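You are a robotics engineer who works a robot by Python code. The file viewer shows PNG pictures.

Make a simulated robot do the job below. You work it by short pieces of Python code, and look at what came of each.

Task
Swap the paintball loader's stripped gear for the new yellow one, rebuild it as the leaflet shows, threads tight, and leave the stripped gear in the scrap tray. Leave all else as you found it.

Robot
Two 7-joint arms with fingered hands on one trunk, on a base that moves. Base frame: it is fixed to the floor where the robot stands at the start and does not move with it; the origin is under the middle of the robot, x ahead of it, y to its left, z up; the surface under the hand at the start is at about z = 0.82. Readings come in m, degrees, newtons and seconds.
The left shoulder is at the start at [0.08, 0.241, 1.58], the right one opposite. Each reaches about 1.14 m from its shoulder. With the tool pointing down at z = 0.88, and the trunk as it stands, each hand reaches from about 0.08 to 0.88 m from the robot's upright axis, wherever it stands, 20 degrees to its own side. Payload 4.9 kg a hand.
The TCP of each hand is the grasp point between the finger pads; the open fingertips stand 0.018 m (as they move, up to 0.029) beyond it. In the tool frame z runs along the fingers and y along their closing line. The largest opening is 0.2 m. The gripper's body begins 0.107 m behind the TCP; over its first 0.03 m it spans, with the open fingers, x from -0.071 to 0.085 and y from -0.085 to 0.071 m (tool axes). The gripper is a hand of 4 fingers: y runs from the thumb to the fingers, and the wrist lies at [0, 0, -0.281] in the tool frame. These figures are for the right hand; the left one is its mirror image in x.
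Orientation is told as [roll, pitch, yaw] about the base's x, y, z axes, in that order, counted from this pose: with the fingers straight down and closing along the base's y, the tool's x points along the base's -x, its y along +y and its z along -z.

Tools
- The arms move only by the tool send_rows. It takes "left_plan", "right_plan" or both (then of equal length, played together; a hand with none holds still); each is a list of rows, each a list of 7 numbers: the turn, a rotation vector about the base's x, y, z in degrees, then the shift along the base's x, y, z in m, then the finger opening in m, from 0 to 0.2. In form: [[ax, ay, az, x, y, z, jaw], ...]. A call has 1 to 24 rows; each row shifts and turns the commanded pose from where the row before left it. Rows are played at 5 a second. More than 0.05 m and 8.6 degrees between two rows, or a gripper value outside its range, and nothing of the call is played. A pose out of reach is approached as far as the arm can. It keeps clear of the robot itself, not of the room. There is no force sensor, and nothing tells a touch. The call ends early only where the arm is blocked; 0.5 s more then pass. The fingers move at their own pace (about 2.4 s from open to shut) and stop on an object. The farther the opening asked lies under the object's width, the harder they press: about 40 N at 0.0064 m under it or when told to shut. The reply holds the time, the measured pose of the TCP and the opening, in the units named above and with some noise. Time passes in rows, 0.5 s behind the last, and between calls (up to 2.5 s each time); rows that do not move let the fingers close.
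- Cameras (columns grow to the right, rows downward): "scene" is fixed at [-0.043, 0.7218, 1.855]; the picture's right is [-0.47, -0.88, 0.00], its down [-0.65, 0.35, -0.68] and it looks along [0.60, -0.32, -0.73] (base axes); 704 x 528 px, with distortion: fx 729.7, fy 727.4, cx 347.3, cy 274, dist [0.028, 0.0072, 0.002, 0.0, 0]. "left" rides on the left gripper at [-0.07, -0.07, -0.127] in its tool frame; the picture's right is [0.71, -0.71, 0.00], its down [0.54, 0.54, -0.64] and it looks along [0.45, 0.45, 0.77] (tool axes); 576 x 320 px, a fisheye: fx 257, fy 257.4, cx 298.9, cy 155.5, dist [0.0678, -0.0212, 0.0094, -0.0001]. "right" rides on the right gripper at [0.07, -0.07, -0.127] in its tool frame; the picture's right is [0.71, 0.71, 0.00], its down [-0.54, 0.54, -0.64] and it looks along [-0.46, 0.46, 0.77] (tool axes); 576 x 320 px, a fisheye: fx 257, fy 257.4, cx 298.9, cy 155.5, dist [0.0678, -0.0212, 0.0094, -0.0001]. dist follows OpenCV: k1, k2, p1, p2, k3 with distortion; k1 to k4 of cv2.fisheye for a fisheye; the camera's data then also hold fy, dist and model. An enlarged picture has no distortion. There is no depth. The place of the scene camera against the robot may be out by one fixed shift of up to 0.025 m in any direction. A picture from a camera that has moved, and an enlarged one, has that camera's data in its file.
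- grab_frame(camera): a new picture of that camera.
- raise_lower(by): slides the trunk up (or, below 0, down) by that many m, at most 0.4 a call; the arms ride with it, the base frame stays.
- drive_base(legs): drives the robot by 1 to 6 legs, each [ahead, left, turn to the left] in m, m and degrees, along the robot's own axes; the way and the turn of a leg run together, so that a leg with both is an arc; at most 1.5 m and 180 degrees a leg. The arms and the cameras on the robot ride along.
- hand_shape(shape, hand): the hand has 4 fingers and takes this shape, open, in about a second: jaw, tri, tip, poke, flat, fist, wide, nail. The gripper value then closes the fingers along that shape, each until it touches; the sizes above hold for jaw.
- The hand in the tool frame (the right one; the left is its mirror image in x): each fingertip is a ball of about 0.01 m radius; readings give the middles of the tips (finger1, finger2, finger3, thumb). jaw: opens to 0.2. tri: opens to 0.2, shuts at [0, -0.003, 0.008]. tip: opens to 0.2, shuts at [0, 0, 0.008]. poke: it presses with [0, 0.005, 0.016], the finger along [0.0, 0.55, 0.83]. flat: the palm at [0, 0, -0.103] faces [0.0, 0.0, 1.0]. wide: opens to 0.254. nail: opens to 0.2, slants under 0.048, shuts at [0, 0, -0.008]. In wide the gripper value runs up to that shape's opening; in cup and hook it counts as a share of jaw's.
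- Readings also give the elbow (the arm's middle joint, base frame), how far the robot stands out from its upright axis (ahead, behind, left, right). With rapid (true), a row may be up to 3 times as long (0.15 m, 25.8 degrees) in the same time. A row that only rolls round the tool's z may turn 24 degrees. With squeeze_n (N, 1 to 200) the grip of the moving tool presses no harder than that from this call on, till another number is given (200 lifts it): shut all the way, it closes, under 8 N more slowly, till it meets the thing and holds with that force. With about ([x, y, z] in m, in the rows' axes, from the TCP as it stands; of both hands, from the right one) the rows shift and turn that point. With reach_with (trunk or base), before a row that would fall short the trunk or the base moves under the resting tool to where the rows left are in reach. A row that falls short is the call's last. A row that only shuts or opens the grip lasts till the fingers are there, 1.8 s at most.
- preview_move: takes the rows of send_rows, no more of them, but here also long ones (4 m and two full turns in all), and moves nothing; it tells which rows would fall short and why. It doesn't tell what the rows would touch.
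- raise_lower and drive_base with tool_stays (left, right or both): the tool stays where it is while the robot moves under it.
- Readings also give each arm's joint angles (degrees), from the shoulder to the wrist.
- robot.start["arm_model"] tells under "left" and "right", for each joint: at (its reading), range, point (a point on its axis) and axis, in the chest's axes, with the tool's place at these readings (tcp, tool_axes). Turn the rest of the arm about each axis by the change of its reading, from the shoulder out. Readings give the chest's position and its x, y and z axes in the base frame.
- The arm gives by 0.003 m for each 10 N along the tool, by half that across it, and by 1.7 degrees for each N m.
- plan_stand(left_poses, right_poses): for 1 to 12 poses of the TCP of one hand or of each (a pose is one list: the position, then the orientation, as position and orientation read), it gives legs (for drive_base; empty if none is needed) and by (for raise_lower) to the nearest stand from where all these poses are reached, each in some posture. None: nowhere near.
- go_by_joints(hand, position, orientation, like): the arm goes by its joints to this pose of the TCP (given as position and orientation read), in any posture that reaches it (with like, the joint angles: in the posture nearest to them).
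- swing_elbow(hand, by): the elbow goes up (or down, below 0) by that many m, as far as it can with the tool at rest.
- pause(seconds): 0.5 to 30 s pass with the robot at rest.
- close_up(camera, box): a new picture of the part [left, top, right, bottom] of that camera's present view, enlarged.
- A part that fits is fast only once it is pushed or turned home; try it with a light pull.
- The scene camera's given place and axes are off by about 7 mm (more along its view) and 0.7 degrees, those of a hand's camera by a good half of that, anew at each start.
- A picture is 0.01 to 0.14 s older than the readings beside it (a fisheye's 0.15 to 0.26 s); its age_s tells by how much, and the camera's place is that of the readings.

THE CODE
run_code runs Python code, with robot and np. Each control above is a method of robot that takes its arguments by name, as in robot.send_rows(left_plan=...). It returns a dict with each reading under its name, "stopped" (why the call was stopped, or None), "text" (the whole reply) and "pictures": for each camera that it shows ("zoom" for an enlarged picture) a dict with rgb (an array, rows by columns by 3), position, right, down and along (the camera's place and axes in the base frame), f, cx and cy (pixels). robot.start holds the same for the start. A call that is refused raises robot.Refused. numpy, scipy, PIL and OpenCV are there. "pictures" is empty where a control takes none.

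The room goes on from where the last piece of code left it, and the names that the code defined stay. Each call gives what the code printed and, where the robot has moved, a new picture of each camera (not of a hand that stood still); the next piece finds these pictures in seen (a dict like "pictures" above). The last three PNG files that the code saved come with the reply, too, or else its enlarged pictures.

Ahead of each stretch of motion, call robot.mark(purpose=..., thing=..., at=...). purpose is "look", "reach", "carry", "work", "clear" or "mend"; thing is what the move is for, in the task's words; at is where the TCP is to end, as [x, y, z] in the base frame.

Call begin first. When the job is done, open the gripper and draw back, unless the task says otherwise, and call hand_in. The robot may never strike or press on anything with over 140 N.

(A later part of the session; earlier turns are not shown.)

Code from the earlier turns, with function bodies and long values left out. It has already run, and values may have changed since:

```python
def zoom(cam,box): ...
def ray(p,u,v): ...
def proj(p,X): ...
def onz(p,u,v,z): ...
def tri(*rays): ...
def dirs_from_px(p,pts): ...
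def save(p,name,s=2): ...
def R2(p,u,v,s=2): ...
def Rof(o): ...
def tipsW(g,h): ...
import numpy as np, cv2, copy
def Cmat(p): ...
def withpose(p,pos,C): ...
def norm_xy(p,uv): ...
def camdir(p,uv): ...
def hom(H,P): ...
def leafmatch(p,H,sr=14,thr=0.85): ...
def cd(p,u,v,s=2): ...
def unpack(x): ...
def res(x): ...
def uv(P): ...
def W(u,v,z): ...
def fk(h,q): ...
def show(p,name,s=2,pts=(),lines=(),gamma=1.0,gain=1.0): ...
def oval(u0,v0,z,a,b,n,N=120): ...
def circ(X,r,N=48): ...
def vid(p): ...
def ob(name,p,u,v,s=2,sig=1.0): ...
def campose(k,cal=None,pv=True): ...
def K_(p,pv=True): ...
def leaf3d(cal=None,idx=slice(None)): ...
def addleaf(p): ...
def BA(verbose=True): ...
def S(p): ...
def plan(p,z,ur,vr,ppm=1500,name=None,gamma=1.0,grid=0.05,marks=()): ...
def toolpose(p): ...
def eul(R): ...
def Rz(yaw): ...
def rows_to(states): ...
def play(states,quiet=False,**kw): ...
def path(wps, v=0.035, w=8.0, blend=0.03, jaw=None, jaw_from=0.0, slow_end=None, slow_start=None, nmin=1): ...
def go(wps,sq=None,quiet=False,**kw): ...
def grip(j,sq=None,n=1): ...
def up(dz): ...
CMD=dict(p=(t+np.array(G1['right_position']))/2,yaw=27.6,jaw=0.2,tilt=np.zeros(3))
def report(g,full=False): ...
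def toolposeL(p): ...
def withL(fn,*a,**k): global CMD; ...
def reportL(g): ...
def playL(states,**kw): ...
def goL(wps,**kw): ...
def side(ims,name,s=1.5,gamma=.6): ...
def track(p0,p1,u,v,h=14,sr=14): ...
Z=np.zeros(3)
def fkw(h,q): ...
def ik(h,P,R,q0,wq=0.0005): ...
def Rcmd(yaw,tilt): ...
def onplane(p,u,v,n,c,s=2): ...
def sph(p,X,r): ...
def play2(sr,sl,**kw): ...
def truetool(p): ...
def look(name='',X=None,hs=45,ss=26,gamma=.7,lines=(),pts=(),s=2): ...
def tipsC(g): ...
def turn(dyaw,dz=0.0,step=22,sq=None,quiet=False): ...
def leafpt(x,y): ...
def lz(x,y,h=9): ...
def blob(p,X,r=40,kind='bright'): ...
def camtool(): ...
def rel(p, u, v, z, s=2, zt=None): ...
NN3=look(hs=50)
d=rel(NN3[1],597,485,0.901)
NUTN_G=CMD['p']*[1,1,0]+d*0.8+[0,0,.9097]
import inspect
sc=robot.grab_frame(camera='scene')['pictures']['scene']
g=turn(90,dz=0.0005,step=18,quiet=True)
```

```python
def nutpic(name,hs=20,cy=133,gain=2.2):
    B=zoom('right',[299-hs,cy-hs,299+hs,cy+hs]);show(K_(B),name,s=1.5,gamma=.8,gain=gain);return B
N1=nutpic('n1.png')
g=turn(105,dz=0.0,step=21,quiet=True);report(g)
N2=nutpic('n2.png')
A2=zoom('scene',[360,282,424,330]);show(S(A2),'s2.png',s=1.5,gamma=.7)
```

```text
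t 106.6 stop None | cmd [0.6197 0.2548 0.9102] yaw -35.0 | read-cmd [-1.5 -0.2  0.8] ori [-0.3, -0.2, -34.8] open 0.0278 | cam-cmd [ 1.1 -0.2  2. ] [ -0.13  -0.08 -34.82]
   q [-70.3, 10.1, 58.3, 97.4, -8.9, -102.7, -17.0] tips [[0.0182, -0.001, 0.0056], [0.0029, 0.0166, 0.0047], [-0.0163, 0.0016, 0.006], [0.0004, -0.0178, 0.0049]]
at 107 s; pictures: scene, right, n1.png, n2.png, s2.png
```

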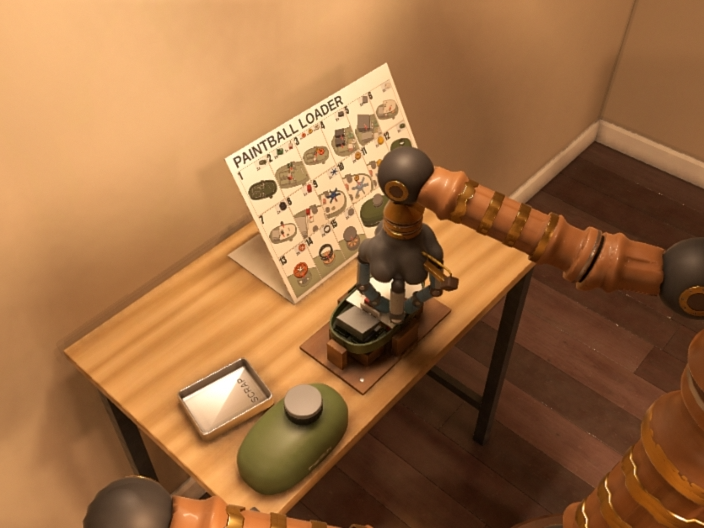

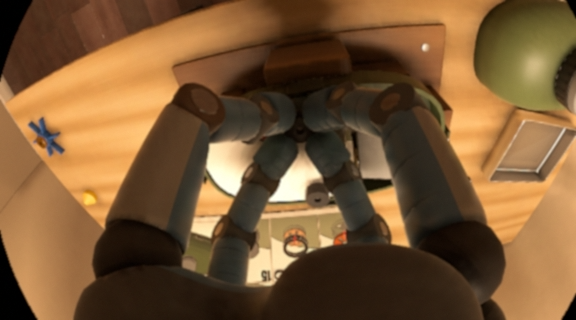

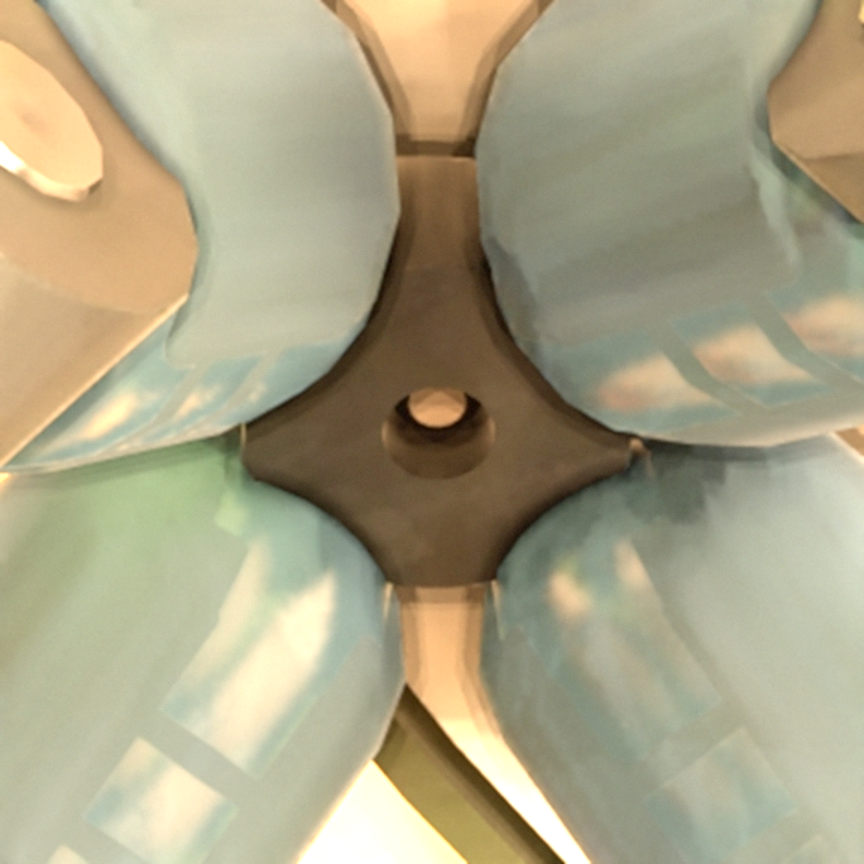

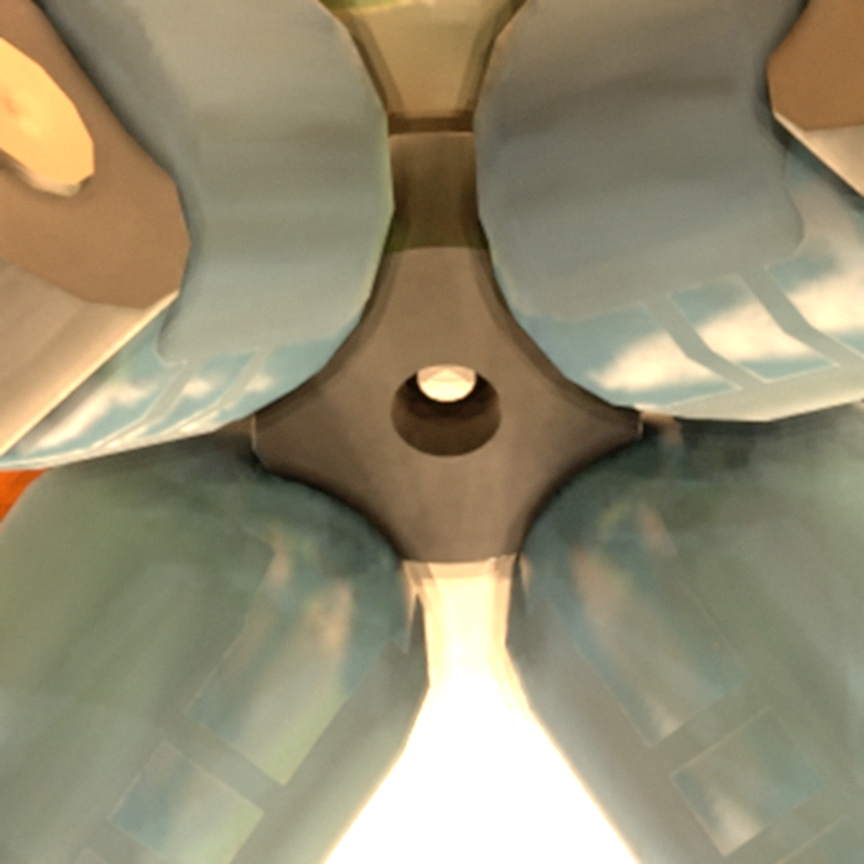

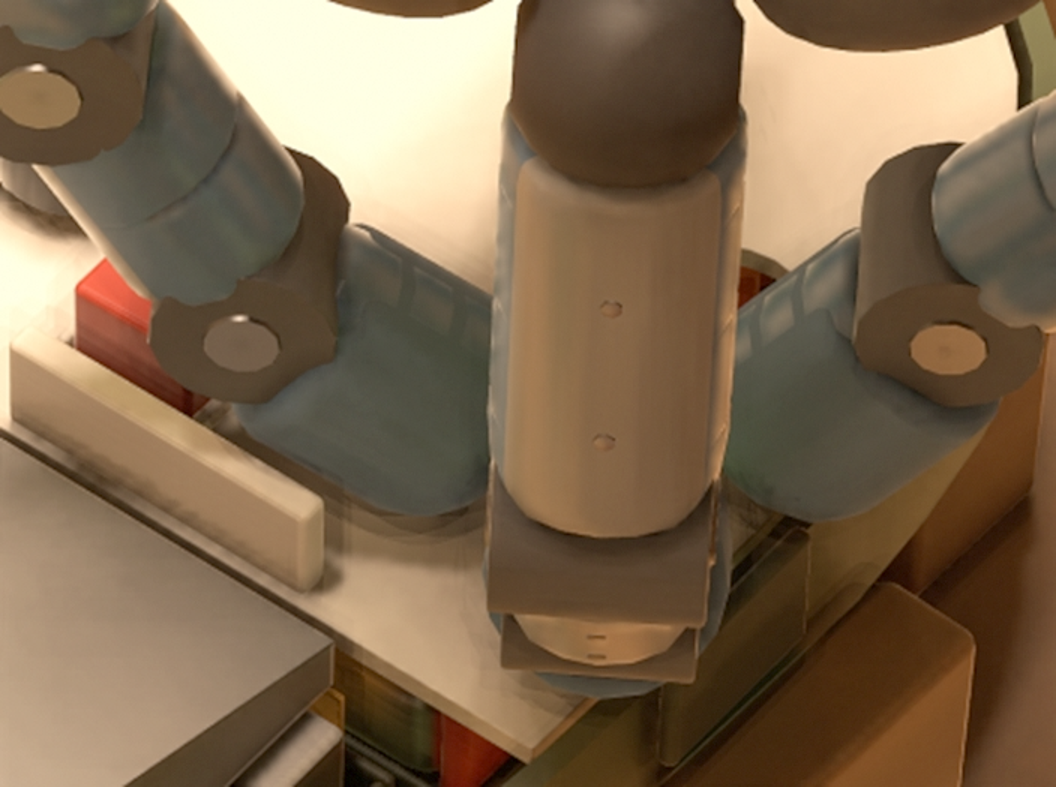

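```python
st=[(CMD['p'],CMD['yaw']+150*k/7,CMD['jaw'],Z) for k in range(1,8)]
print(robot.preview_move(right_plan=rows_to(st))['text'][:300])
g=turn(150,dz=0.0,step=22,quiet=True);report(g)
N3=nutpic('n3.png')
A3=zoom('scene',[360,282,424,330]);show(S(A3),'s3.png',s=1.5,gamma=.7)
```

```text
every row is in reach
right fingertips at the last pose, as now bent (base frame): [[0.628, 0.238, 0.907], [0.605, 0.244, 0.907], [0.611, 0.268, 0.907], [0.635, 0.262, 0.907]]
t 108.6 stop None | cmd [0.6197 0.2548 0.9102] yaw 115.0 | read-cmd [-1.  -1.2  1.2] ori [0.3, 0.0, 115.4] open 0.0282 | cam-cmd [-1.3  0.2  1.8] [  0.46   0.06 115.4 ]
   q [-53.3, 7.3, 38.0, 97.3, -4.5, -103.2, -163.2] tips [[0.0168, 0.0007, 0.004], [0.0018, 0.0171, 0.0048], [-0.0168, 0.0011, 0.0059], [-0.0003, -0.0159, 0.0051]]
at 109 s; pictures: scene, right, n3.png, s3.png
```

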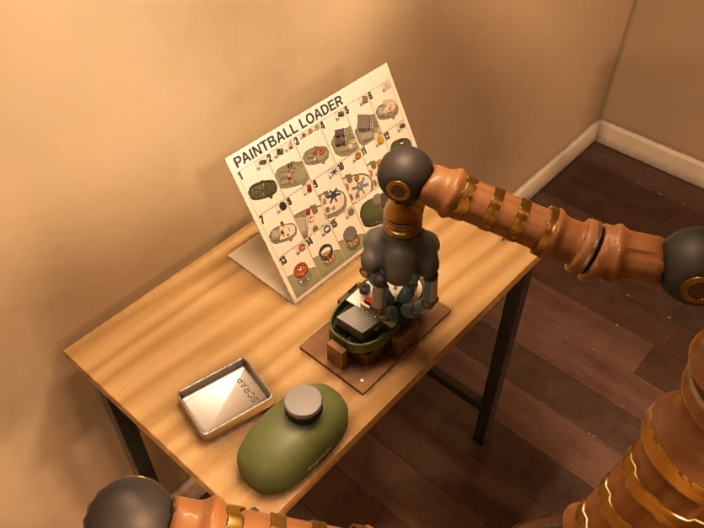

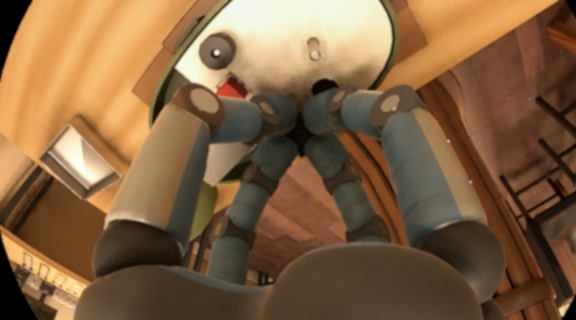

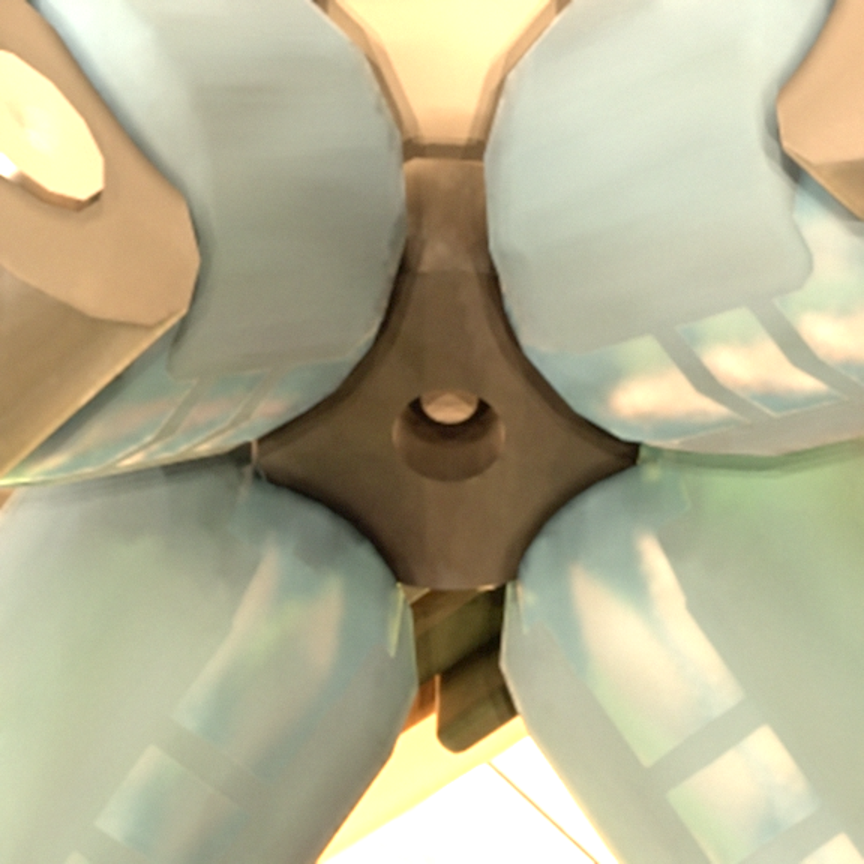

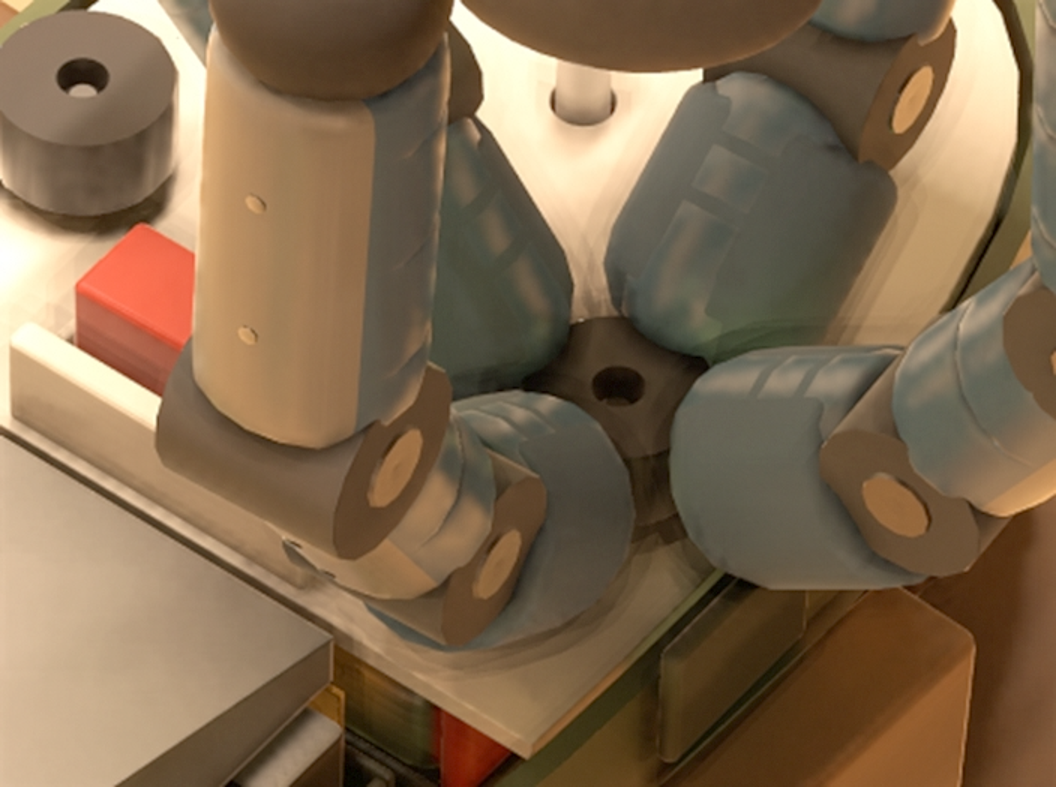

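```python
NUTN_G=np.array([0.6197,0.2548,0.9097])
robot.mark(purpose='work',thing='near thumb nut',at=[float(x) for x in NUTN_G+[0,0,.011]])
def rewind(P,y1,jo=0.029,lift=0.011,down=None,step=23.9):
    # open, rise, wind the wrist to y1, optionally sink again to 'down'
    p0,y0=CMD['p'].copy(),CMD['yaw'];n=int(np.ceil(abs(y1-y0)/step));top=np.array([P[0],P[1],P[2]+lift])
    st=[(p0,y0,jo,Z),(p0+(top-p0)*.7,y0,jo,Z)]
    st+=[(top,y0+(y1-y0)*k/n,jo,Z) for k in range(1,n+1)]
    if down is not None: st+=[((top+down)/2,y1,jo,Z),(np.array(down),y1,jo,Z)]
    return st
g=play(rewind(NUTN_G,-232),quiet=True);report(g)
A,B=look('4');N4=nutpic('n4.png',cy=120,gain=1.8)
```

```text
Traceback (most recent call last):
  File "code79", line 11, in <module>
    g=play(rewind(NUTN_G,-232),quiet=True);report(g)
Refused: row 3 steps farther than a row can; nothing moved
at 109 s; pictures: scene
```

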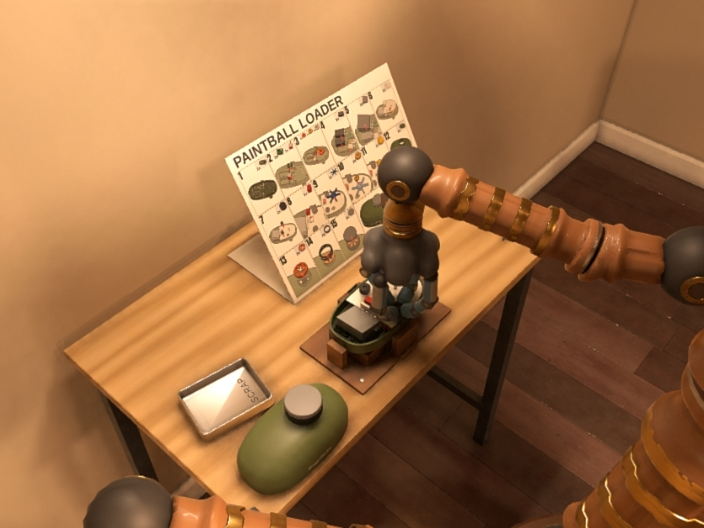

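```python
print(CMD)
def rewind(P,y1,jo=0.029,lift=0.011,down=None,step=23.9):
    p0,y0=CMD['p'].copy(),CMD['yaw'];top=np.array([P[0],P[1],P[2]+lift]);sg=np.sign(y1-y0)
    ya=y0+sg*4;yb=y1-sg*(6 if down is not None else 0);n=int(np.ceil(abs(yb-ya)/step))
    st=[(p0,y0,jo,Z),(top,ya,jo,Z)]
    st+=[(top,ya+(yb-ya)*k/n,jo,Z) for k in range(1,n+1)]
    if down is not None: st+=[(top*.4+np.array(down)*.6,y1,jo,Z),(np.array(down),y1,jo,Z)]
    return st
g=play(rewind(NUTN_G,-232),quiet=True);report(g)
A,B=look('4');N4=nutpic('n4.png',cy=120,gain=1.8)
```

```text
{'p': array([0.6197, 0.2548, 0.9102]), 'yaw': 115.0, 'jaw': 0.008, 'tilt': array([0., 0., 0.])}
t 112.6 stop None | cmd [0.6197 0.2548 0.9207] yaw -232.0 | read-cmd [-2.3 -1.   1.4] ori [0.1, 0.0, 127.7] open 0.0285 | cam-cmd [-0.7 -0.   2. ] [  0.19  -0.09 127.72]
   q [-82.8, 43.2, 102.2, 99.1, -41.8, -88.4, 147.7] tips [[0.0243, -0.0001, 0.0083], [-0.0003, 0.024, 0.0079], [-0.0243, 0.0003, 0.009], [0.0, -0.0242, 0.008]]
at 113 s; pictures: scene, right, s4.png, h4.png, n4.png
```

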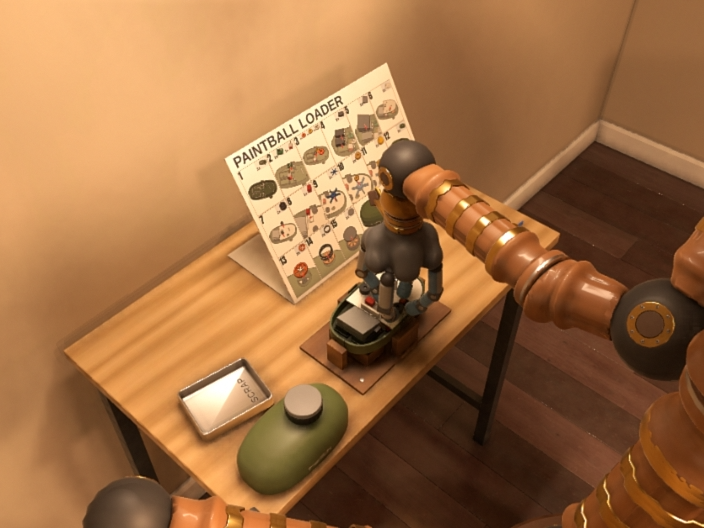

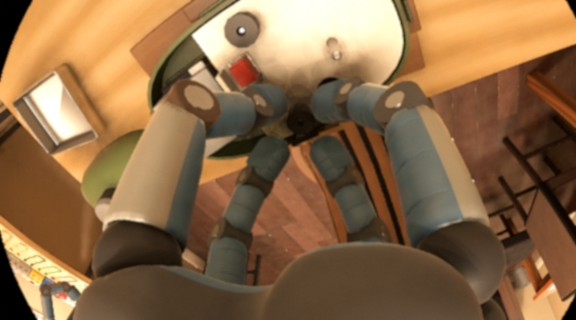

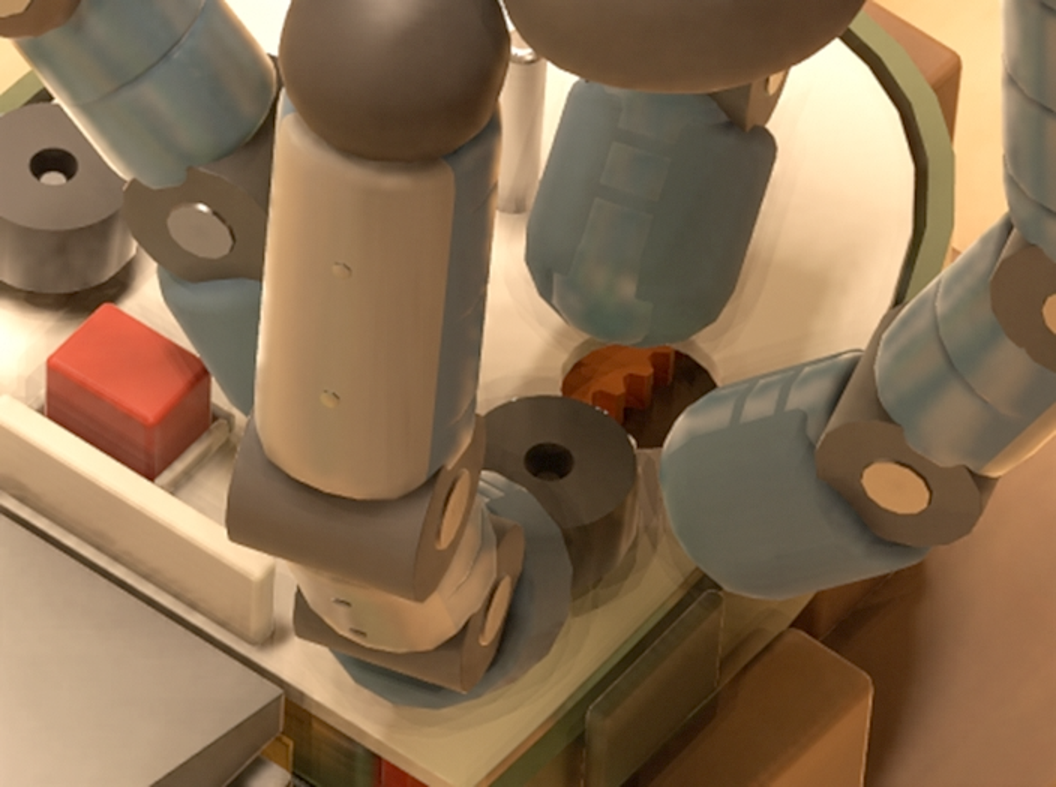

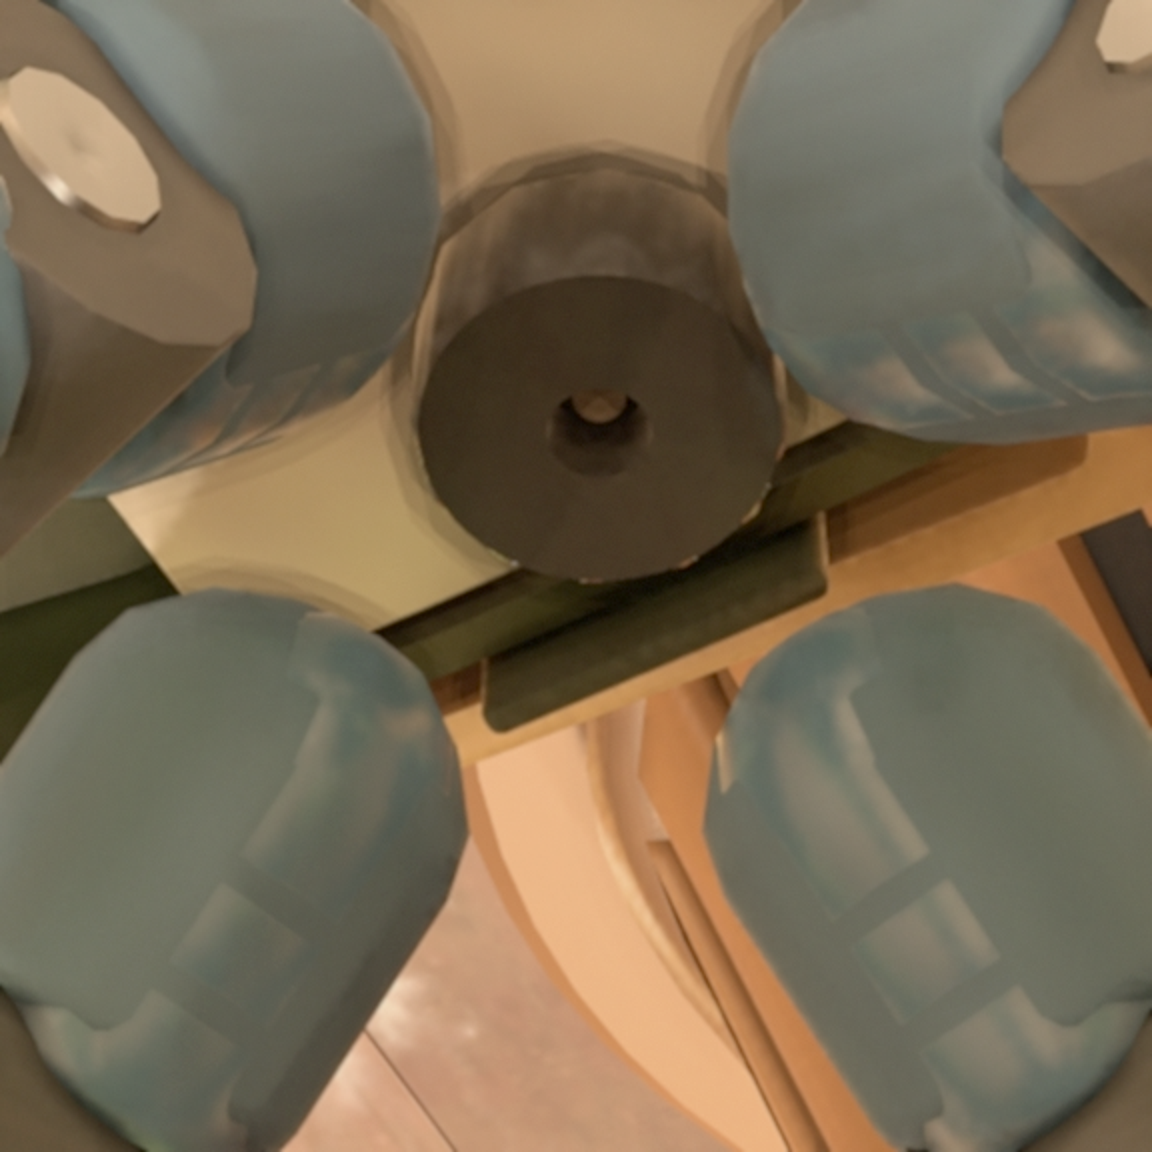

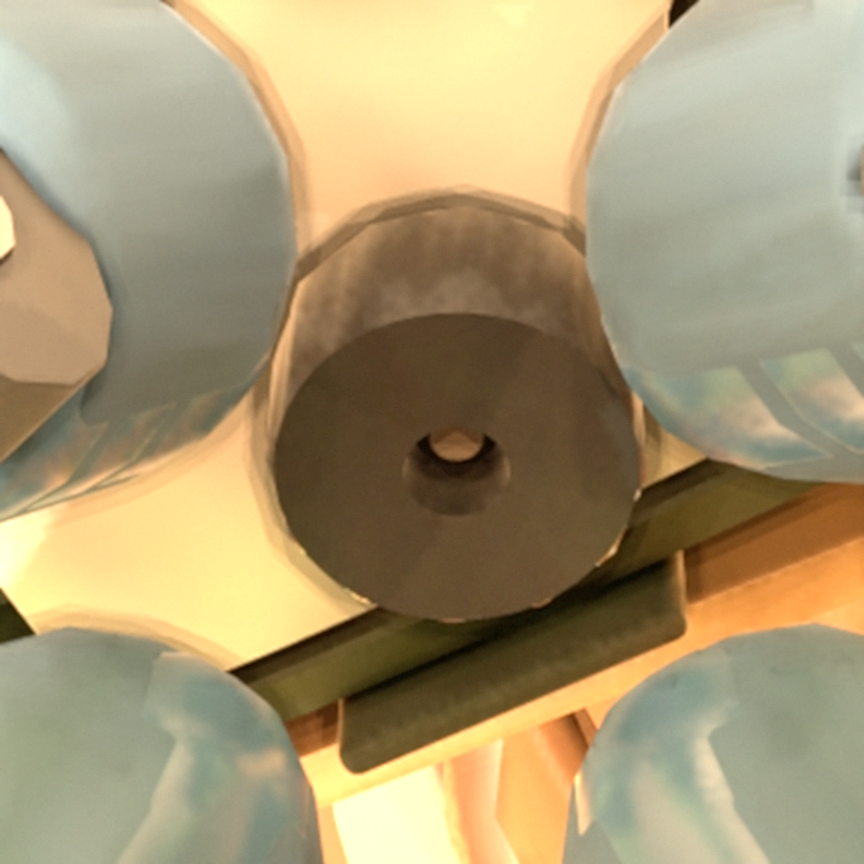

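```python
print(rel(B,600,429,0.9018)*1000)
show(S(A),'s4.png',s=1.5,gamma=.45)
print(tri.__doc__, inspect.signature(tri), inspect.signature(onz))
print(uv(onz(S(A),549/1.5,461/1.5,0.9018)), uv(onz(S(A),53/1.5,165/1.5,0.901)))
```

```text
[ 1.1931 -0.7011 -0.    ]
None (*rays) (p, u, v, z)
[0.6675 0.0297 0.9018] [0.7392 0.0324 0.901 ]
at 113 s; pictures: s4.png
```

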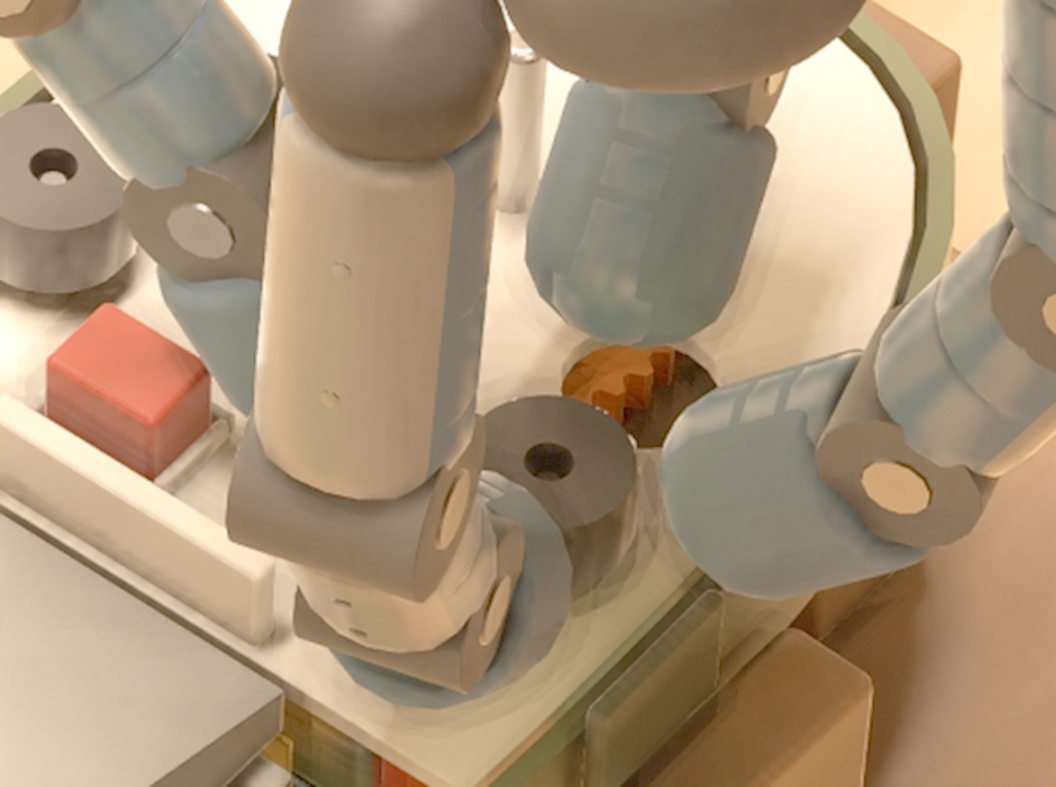

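```python
NUTN_G=np.array([0.6205,0.2544,0.9100])
robot.mark(purpose='work',thing='near thumb nut',at=[float(x) for x in NUTN_G])
g=play([(NUTN_G+[0,0,.003],-235,.029,Z),(NUTN_G,-235,.029,Z),(NUTN_G,-235,.008,Z)],quiet=True,squeeze_n=9);report(g)
N5=nutpic('n5.png')
```

```text
t 114.2 stop None | cmd [0.6205 0.2544 0.91  ] yaw -235.0 | read-cmd [-1.4 -0.3  0.3] ori [0.3, 0.2, 125.1] open 0.0234 | cam-cmd [ 0.1 -1.3  2.4] [  0.29   0.06 125.08]
   q [-82.1, 43.3, 102.9, 97.5, -42.1, -86.9, 150.3] tips [[0.0164, -0.0003, 0.0057], [0.0001, 0.019, 0.0062], [-0.0178, -0.0002, 0.0076], [0.0002, -0.0163, 0.0057]]
at 114 s; pictures: scene, right, n5.png
```

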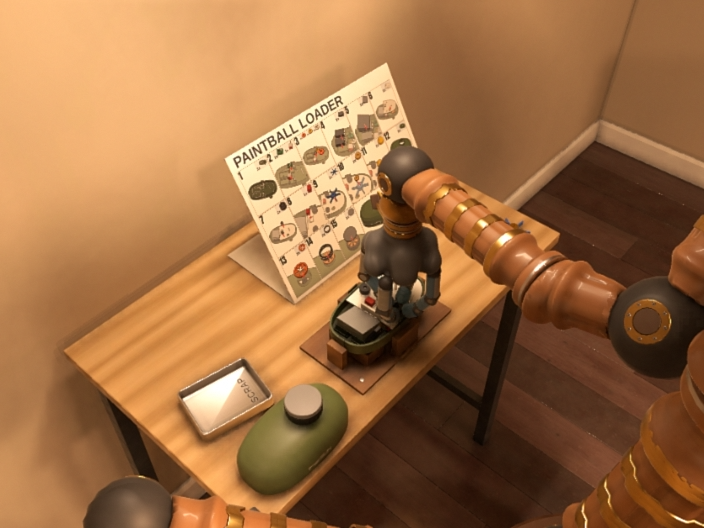

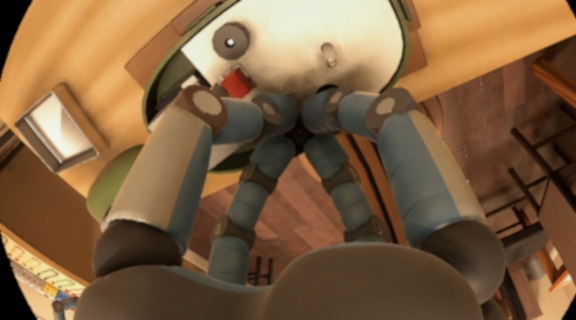

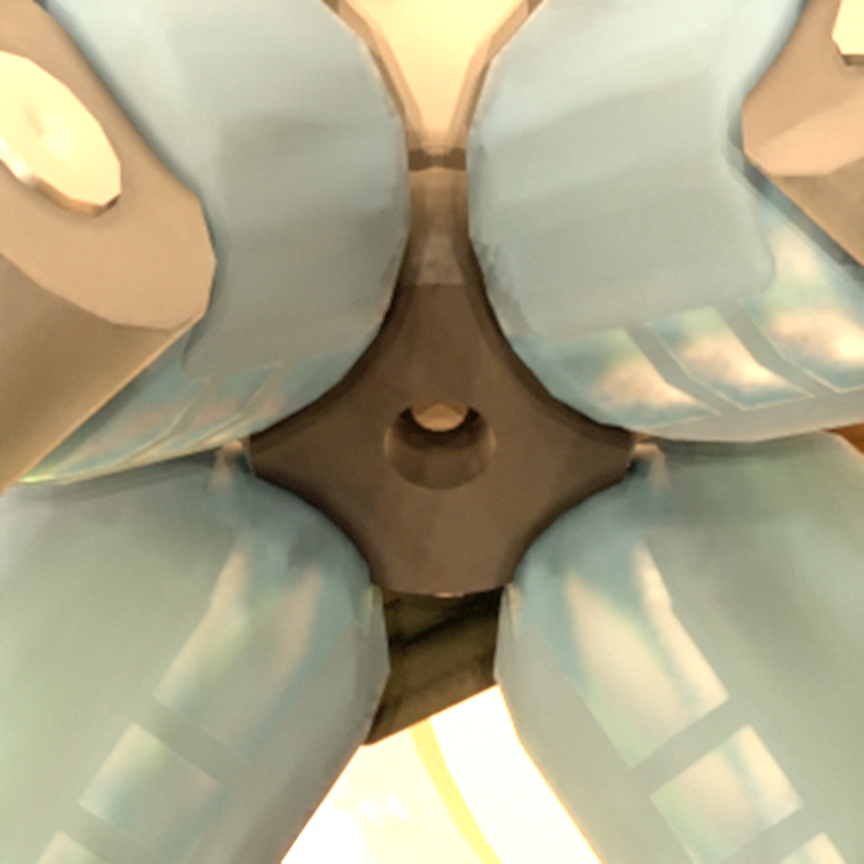

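```python
g=turn(350,dz=0.0007,step=22,quiet=True);report(g)
N6=nutpic('n6.png')
A6=zoom('scene',[360,282,424,330]);show(S(A6),'s6.png',s=1.5,gamma=.6)
```

```text
t 117.9 stop None | cmd [0.6205 0.2544 0.9107] yaw 115.0 | read-cmd [-1.6  0.  -0.1] ori [0.1, 0.3, 115.2] open 0.0247 | cam-cmd [-0.7 -0.2  1.2] [  0.06   0.37 115.15]
   q [-55.0, 7.4, 39.7, 97.4, -5.2, -103.1, -163.0] tips [[0.0162, 0.0011, 0.005], [-0.0003, 0.0192, 0.0056], [-0.0178, 0.0005, 0.0056], [0.0001, -0.016, 0.0045]]
at 118 s; pictures: scene, right, n6.png, s6.png
```

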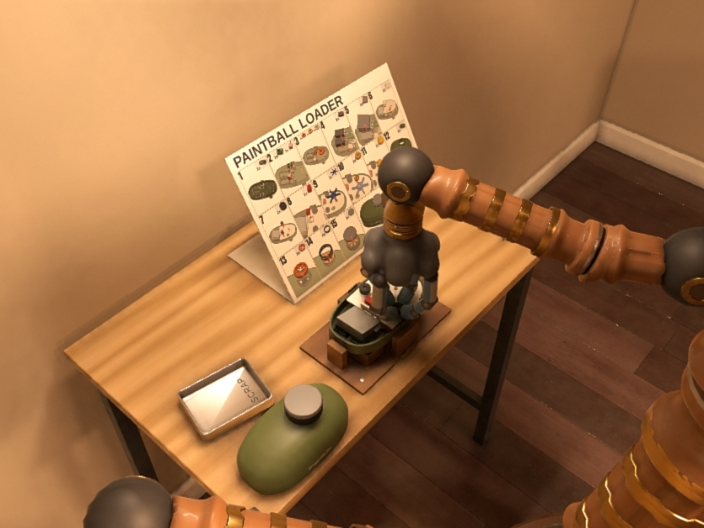

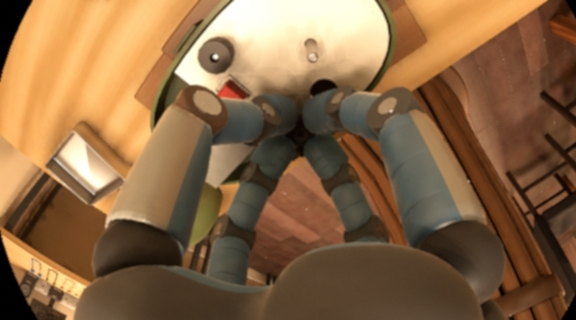

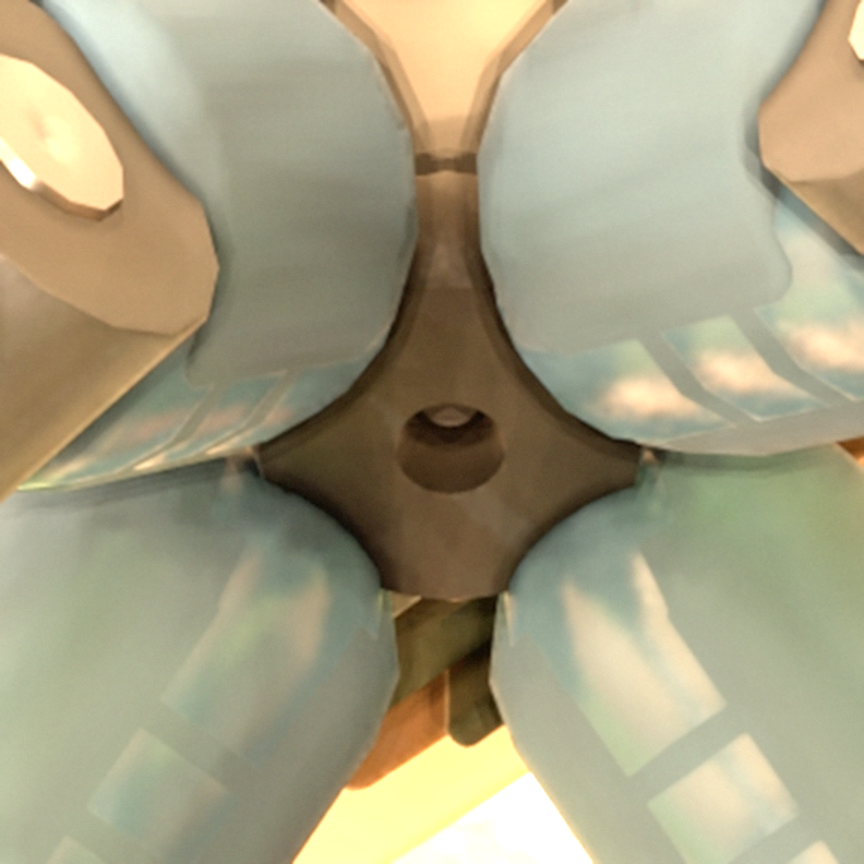

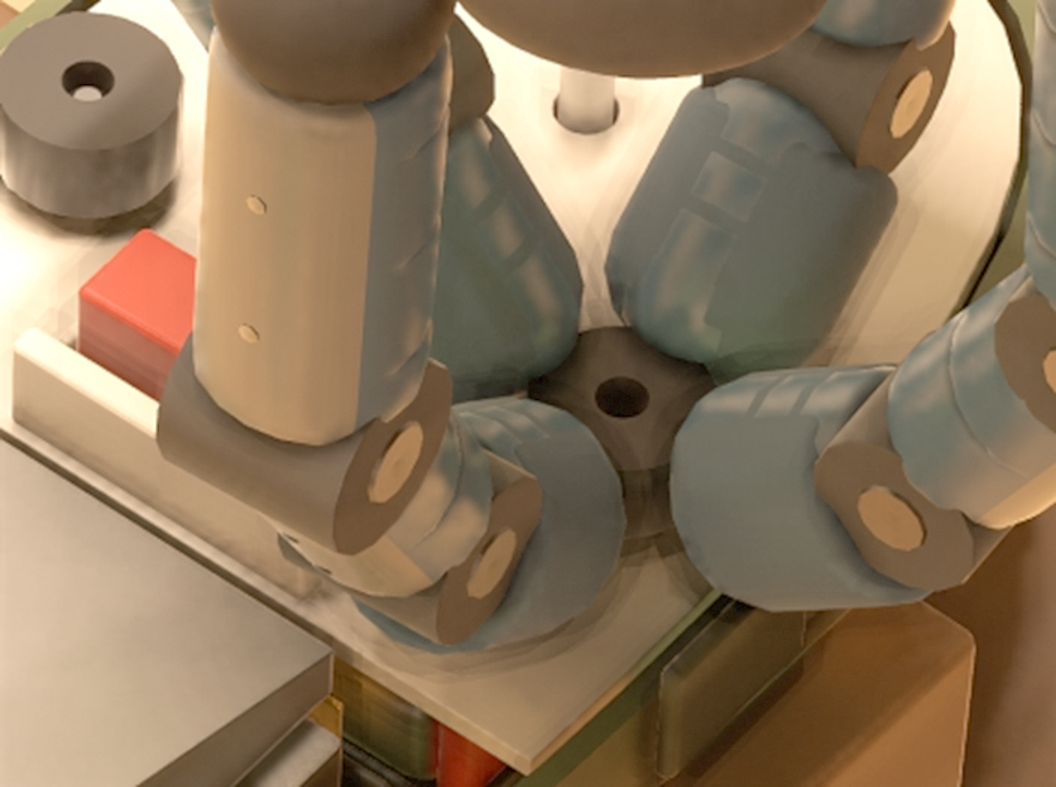

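```python
g=play([(CMD['p']+[0,0,.002],CMD['yaw'],CMD['jaw'],Z)],quiet=True);report(g)
N7=nutpic('n7.png')
A7=zoom('scene',[360,282,424,330]);show(S(A7),'s7.png',s=1.5,gamma=.6)
```

```text
t 118.6 stop None | cmd [0.6205 0.2544 0.9127] yaw 115.0 | read-cmd [-0.1 -0.8 -0.1] ori [0.1, 0.3, 115.1] open 0.0247 | cam-cmd [-1.3 -0.7  2.7] [  0.1   0.5 115. ]
   q [-54.9, 7.5, 39.7, 97.5, -5.3, -103.3, -163.0] tips [[0.0162, 0.0011, 0.005], [-0.0003, 0.0192, 0.0056], [-0.0178, 0.0005, 0.0056], [0.0001, -0.016, 0.0045]]
at 119 s; pictures: scene, n7.png, s7.png
```

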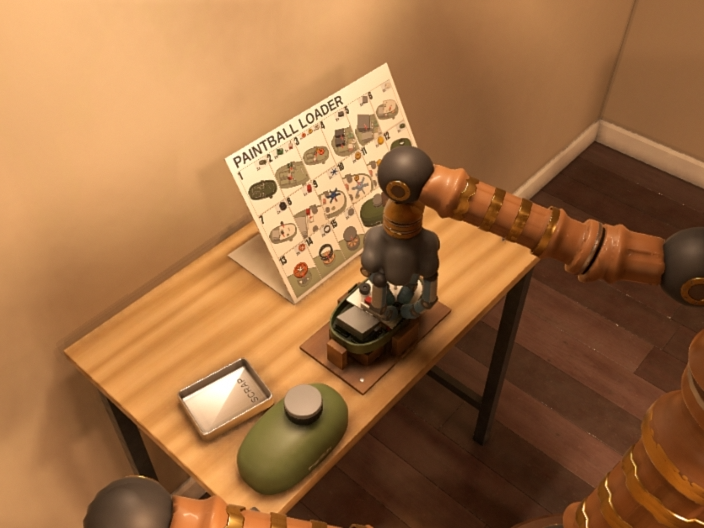

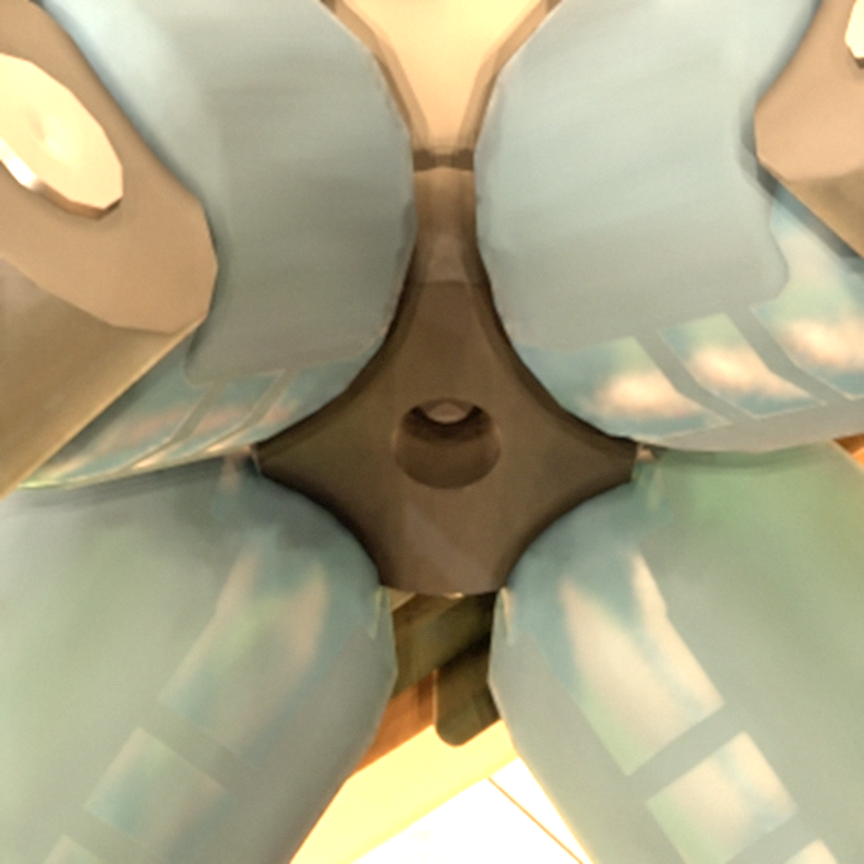

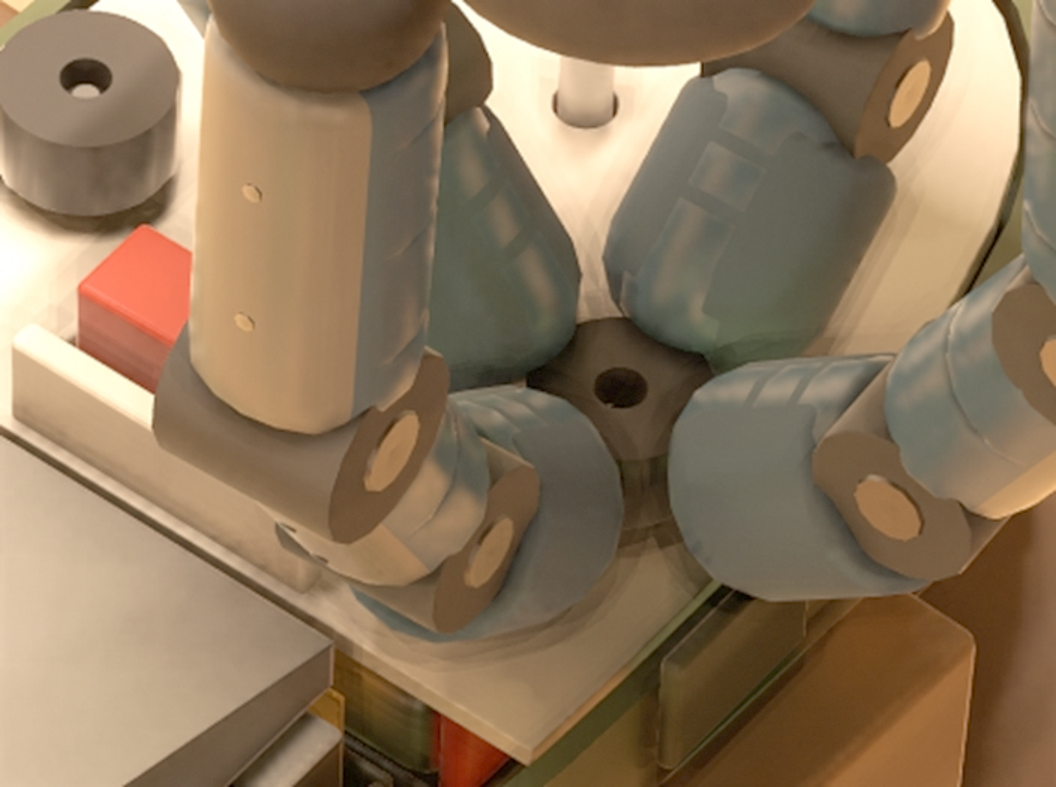

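```python
def stroke(P,ya,yb,dz,sq=9,jo=.029,lift=.010,jc=.008):
    st=rewind(P,ya,jo=jo,lift=lift,down=P)+[(P,ya,jc,Z)]
    g=play(st,quiet=True,squeeze_n=sq)
    assert not g['stopped'],g['text']
    g=turn(yb-ya,dz=dz,step=23,quiet=True);report(g);return g
P=np.array([0.6205,0.2544,0.9112])
robot.mark(purpose='work',thing='near thumb nut',at=[float(x) for x in P+[0,0,.002]])
g=stroke(P,-237,118,0.0022)
N8=nutpic('n8.png')
A8=zoom('scene',[360,282,424,330]);show(S(A8),'s8.png',s=1.5,gamma=.6)
```

```text
t 128.0 stop None | cmd [0.6205 0.2544 0.9134] yaw 118.0 | read-cmd [-1.4 -1.1  0. ] ori [0.1, -0.1, 118.3] open 0.0257 | cam-cmd [0.8 0.3 0.8] [  0.09  -0.21 118.2 ]
   q [-53.6, 7.2, 38.3, 97.8, -4.4, -103.3, -166.1] tips [[0.0166, 0.0007, 0.0046], [-0.0003, 0.0192, 0.0056], [-0.0181, -0.0009, 0.006], [0.0005, -0.017, 0.005]]
at 128 s; pictures: scene, right, n8.png, s8.png
```

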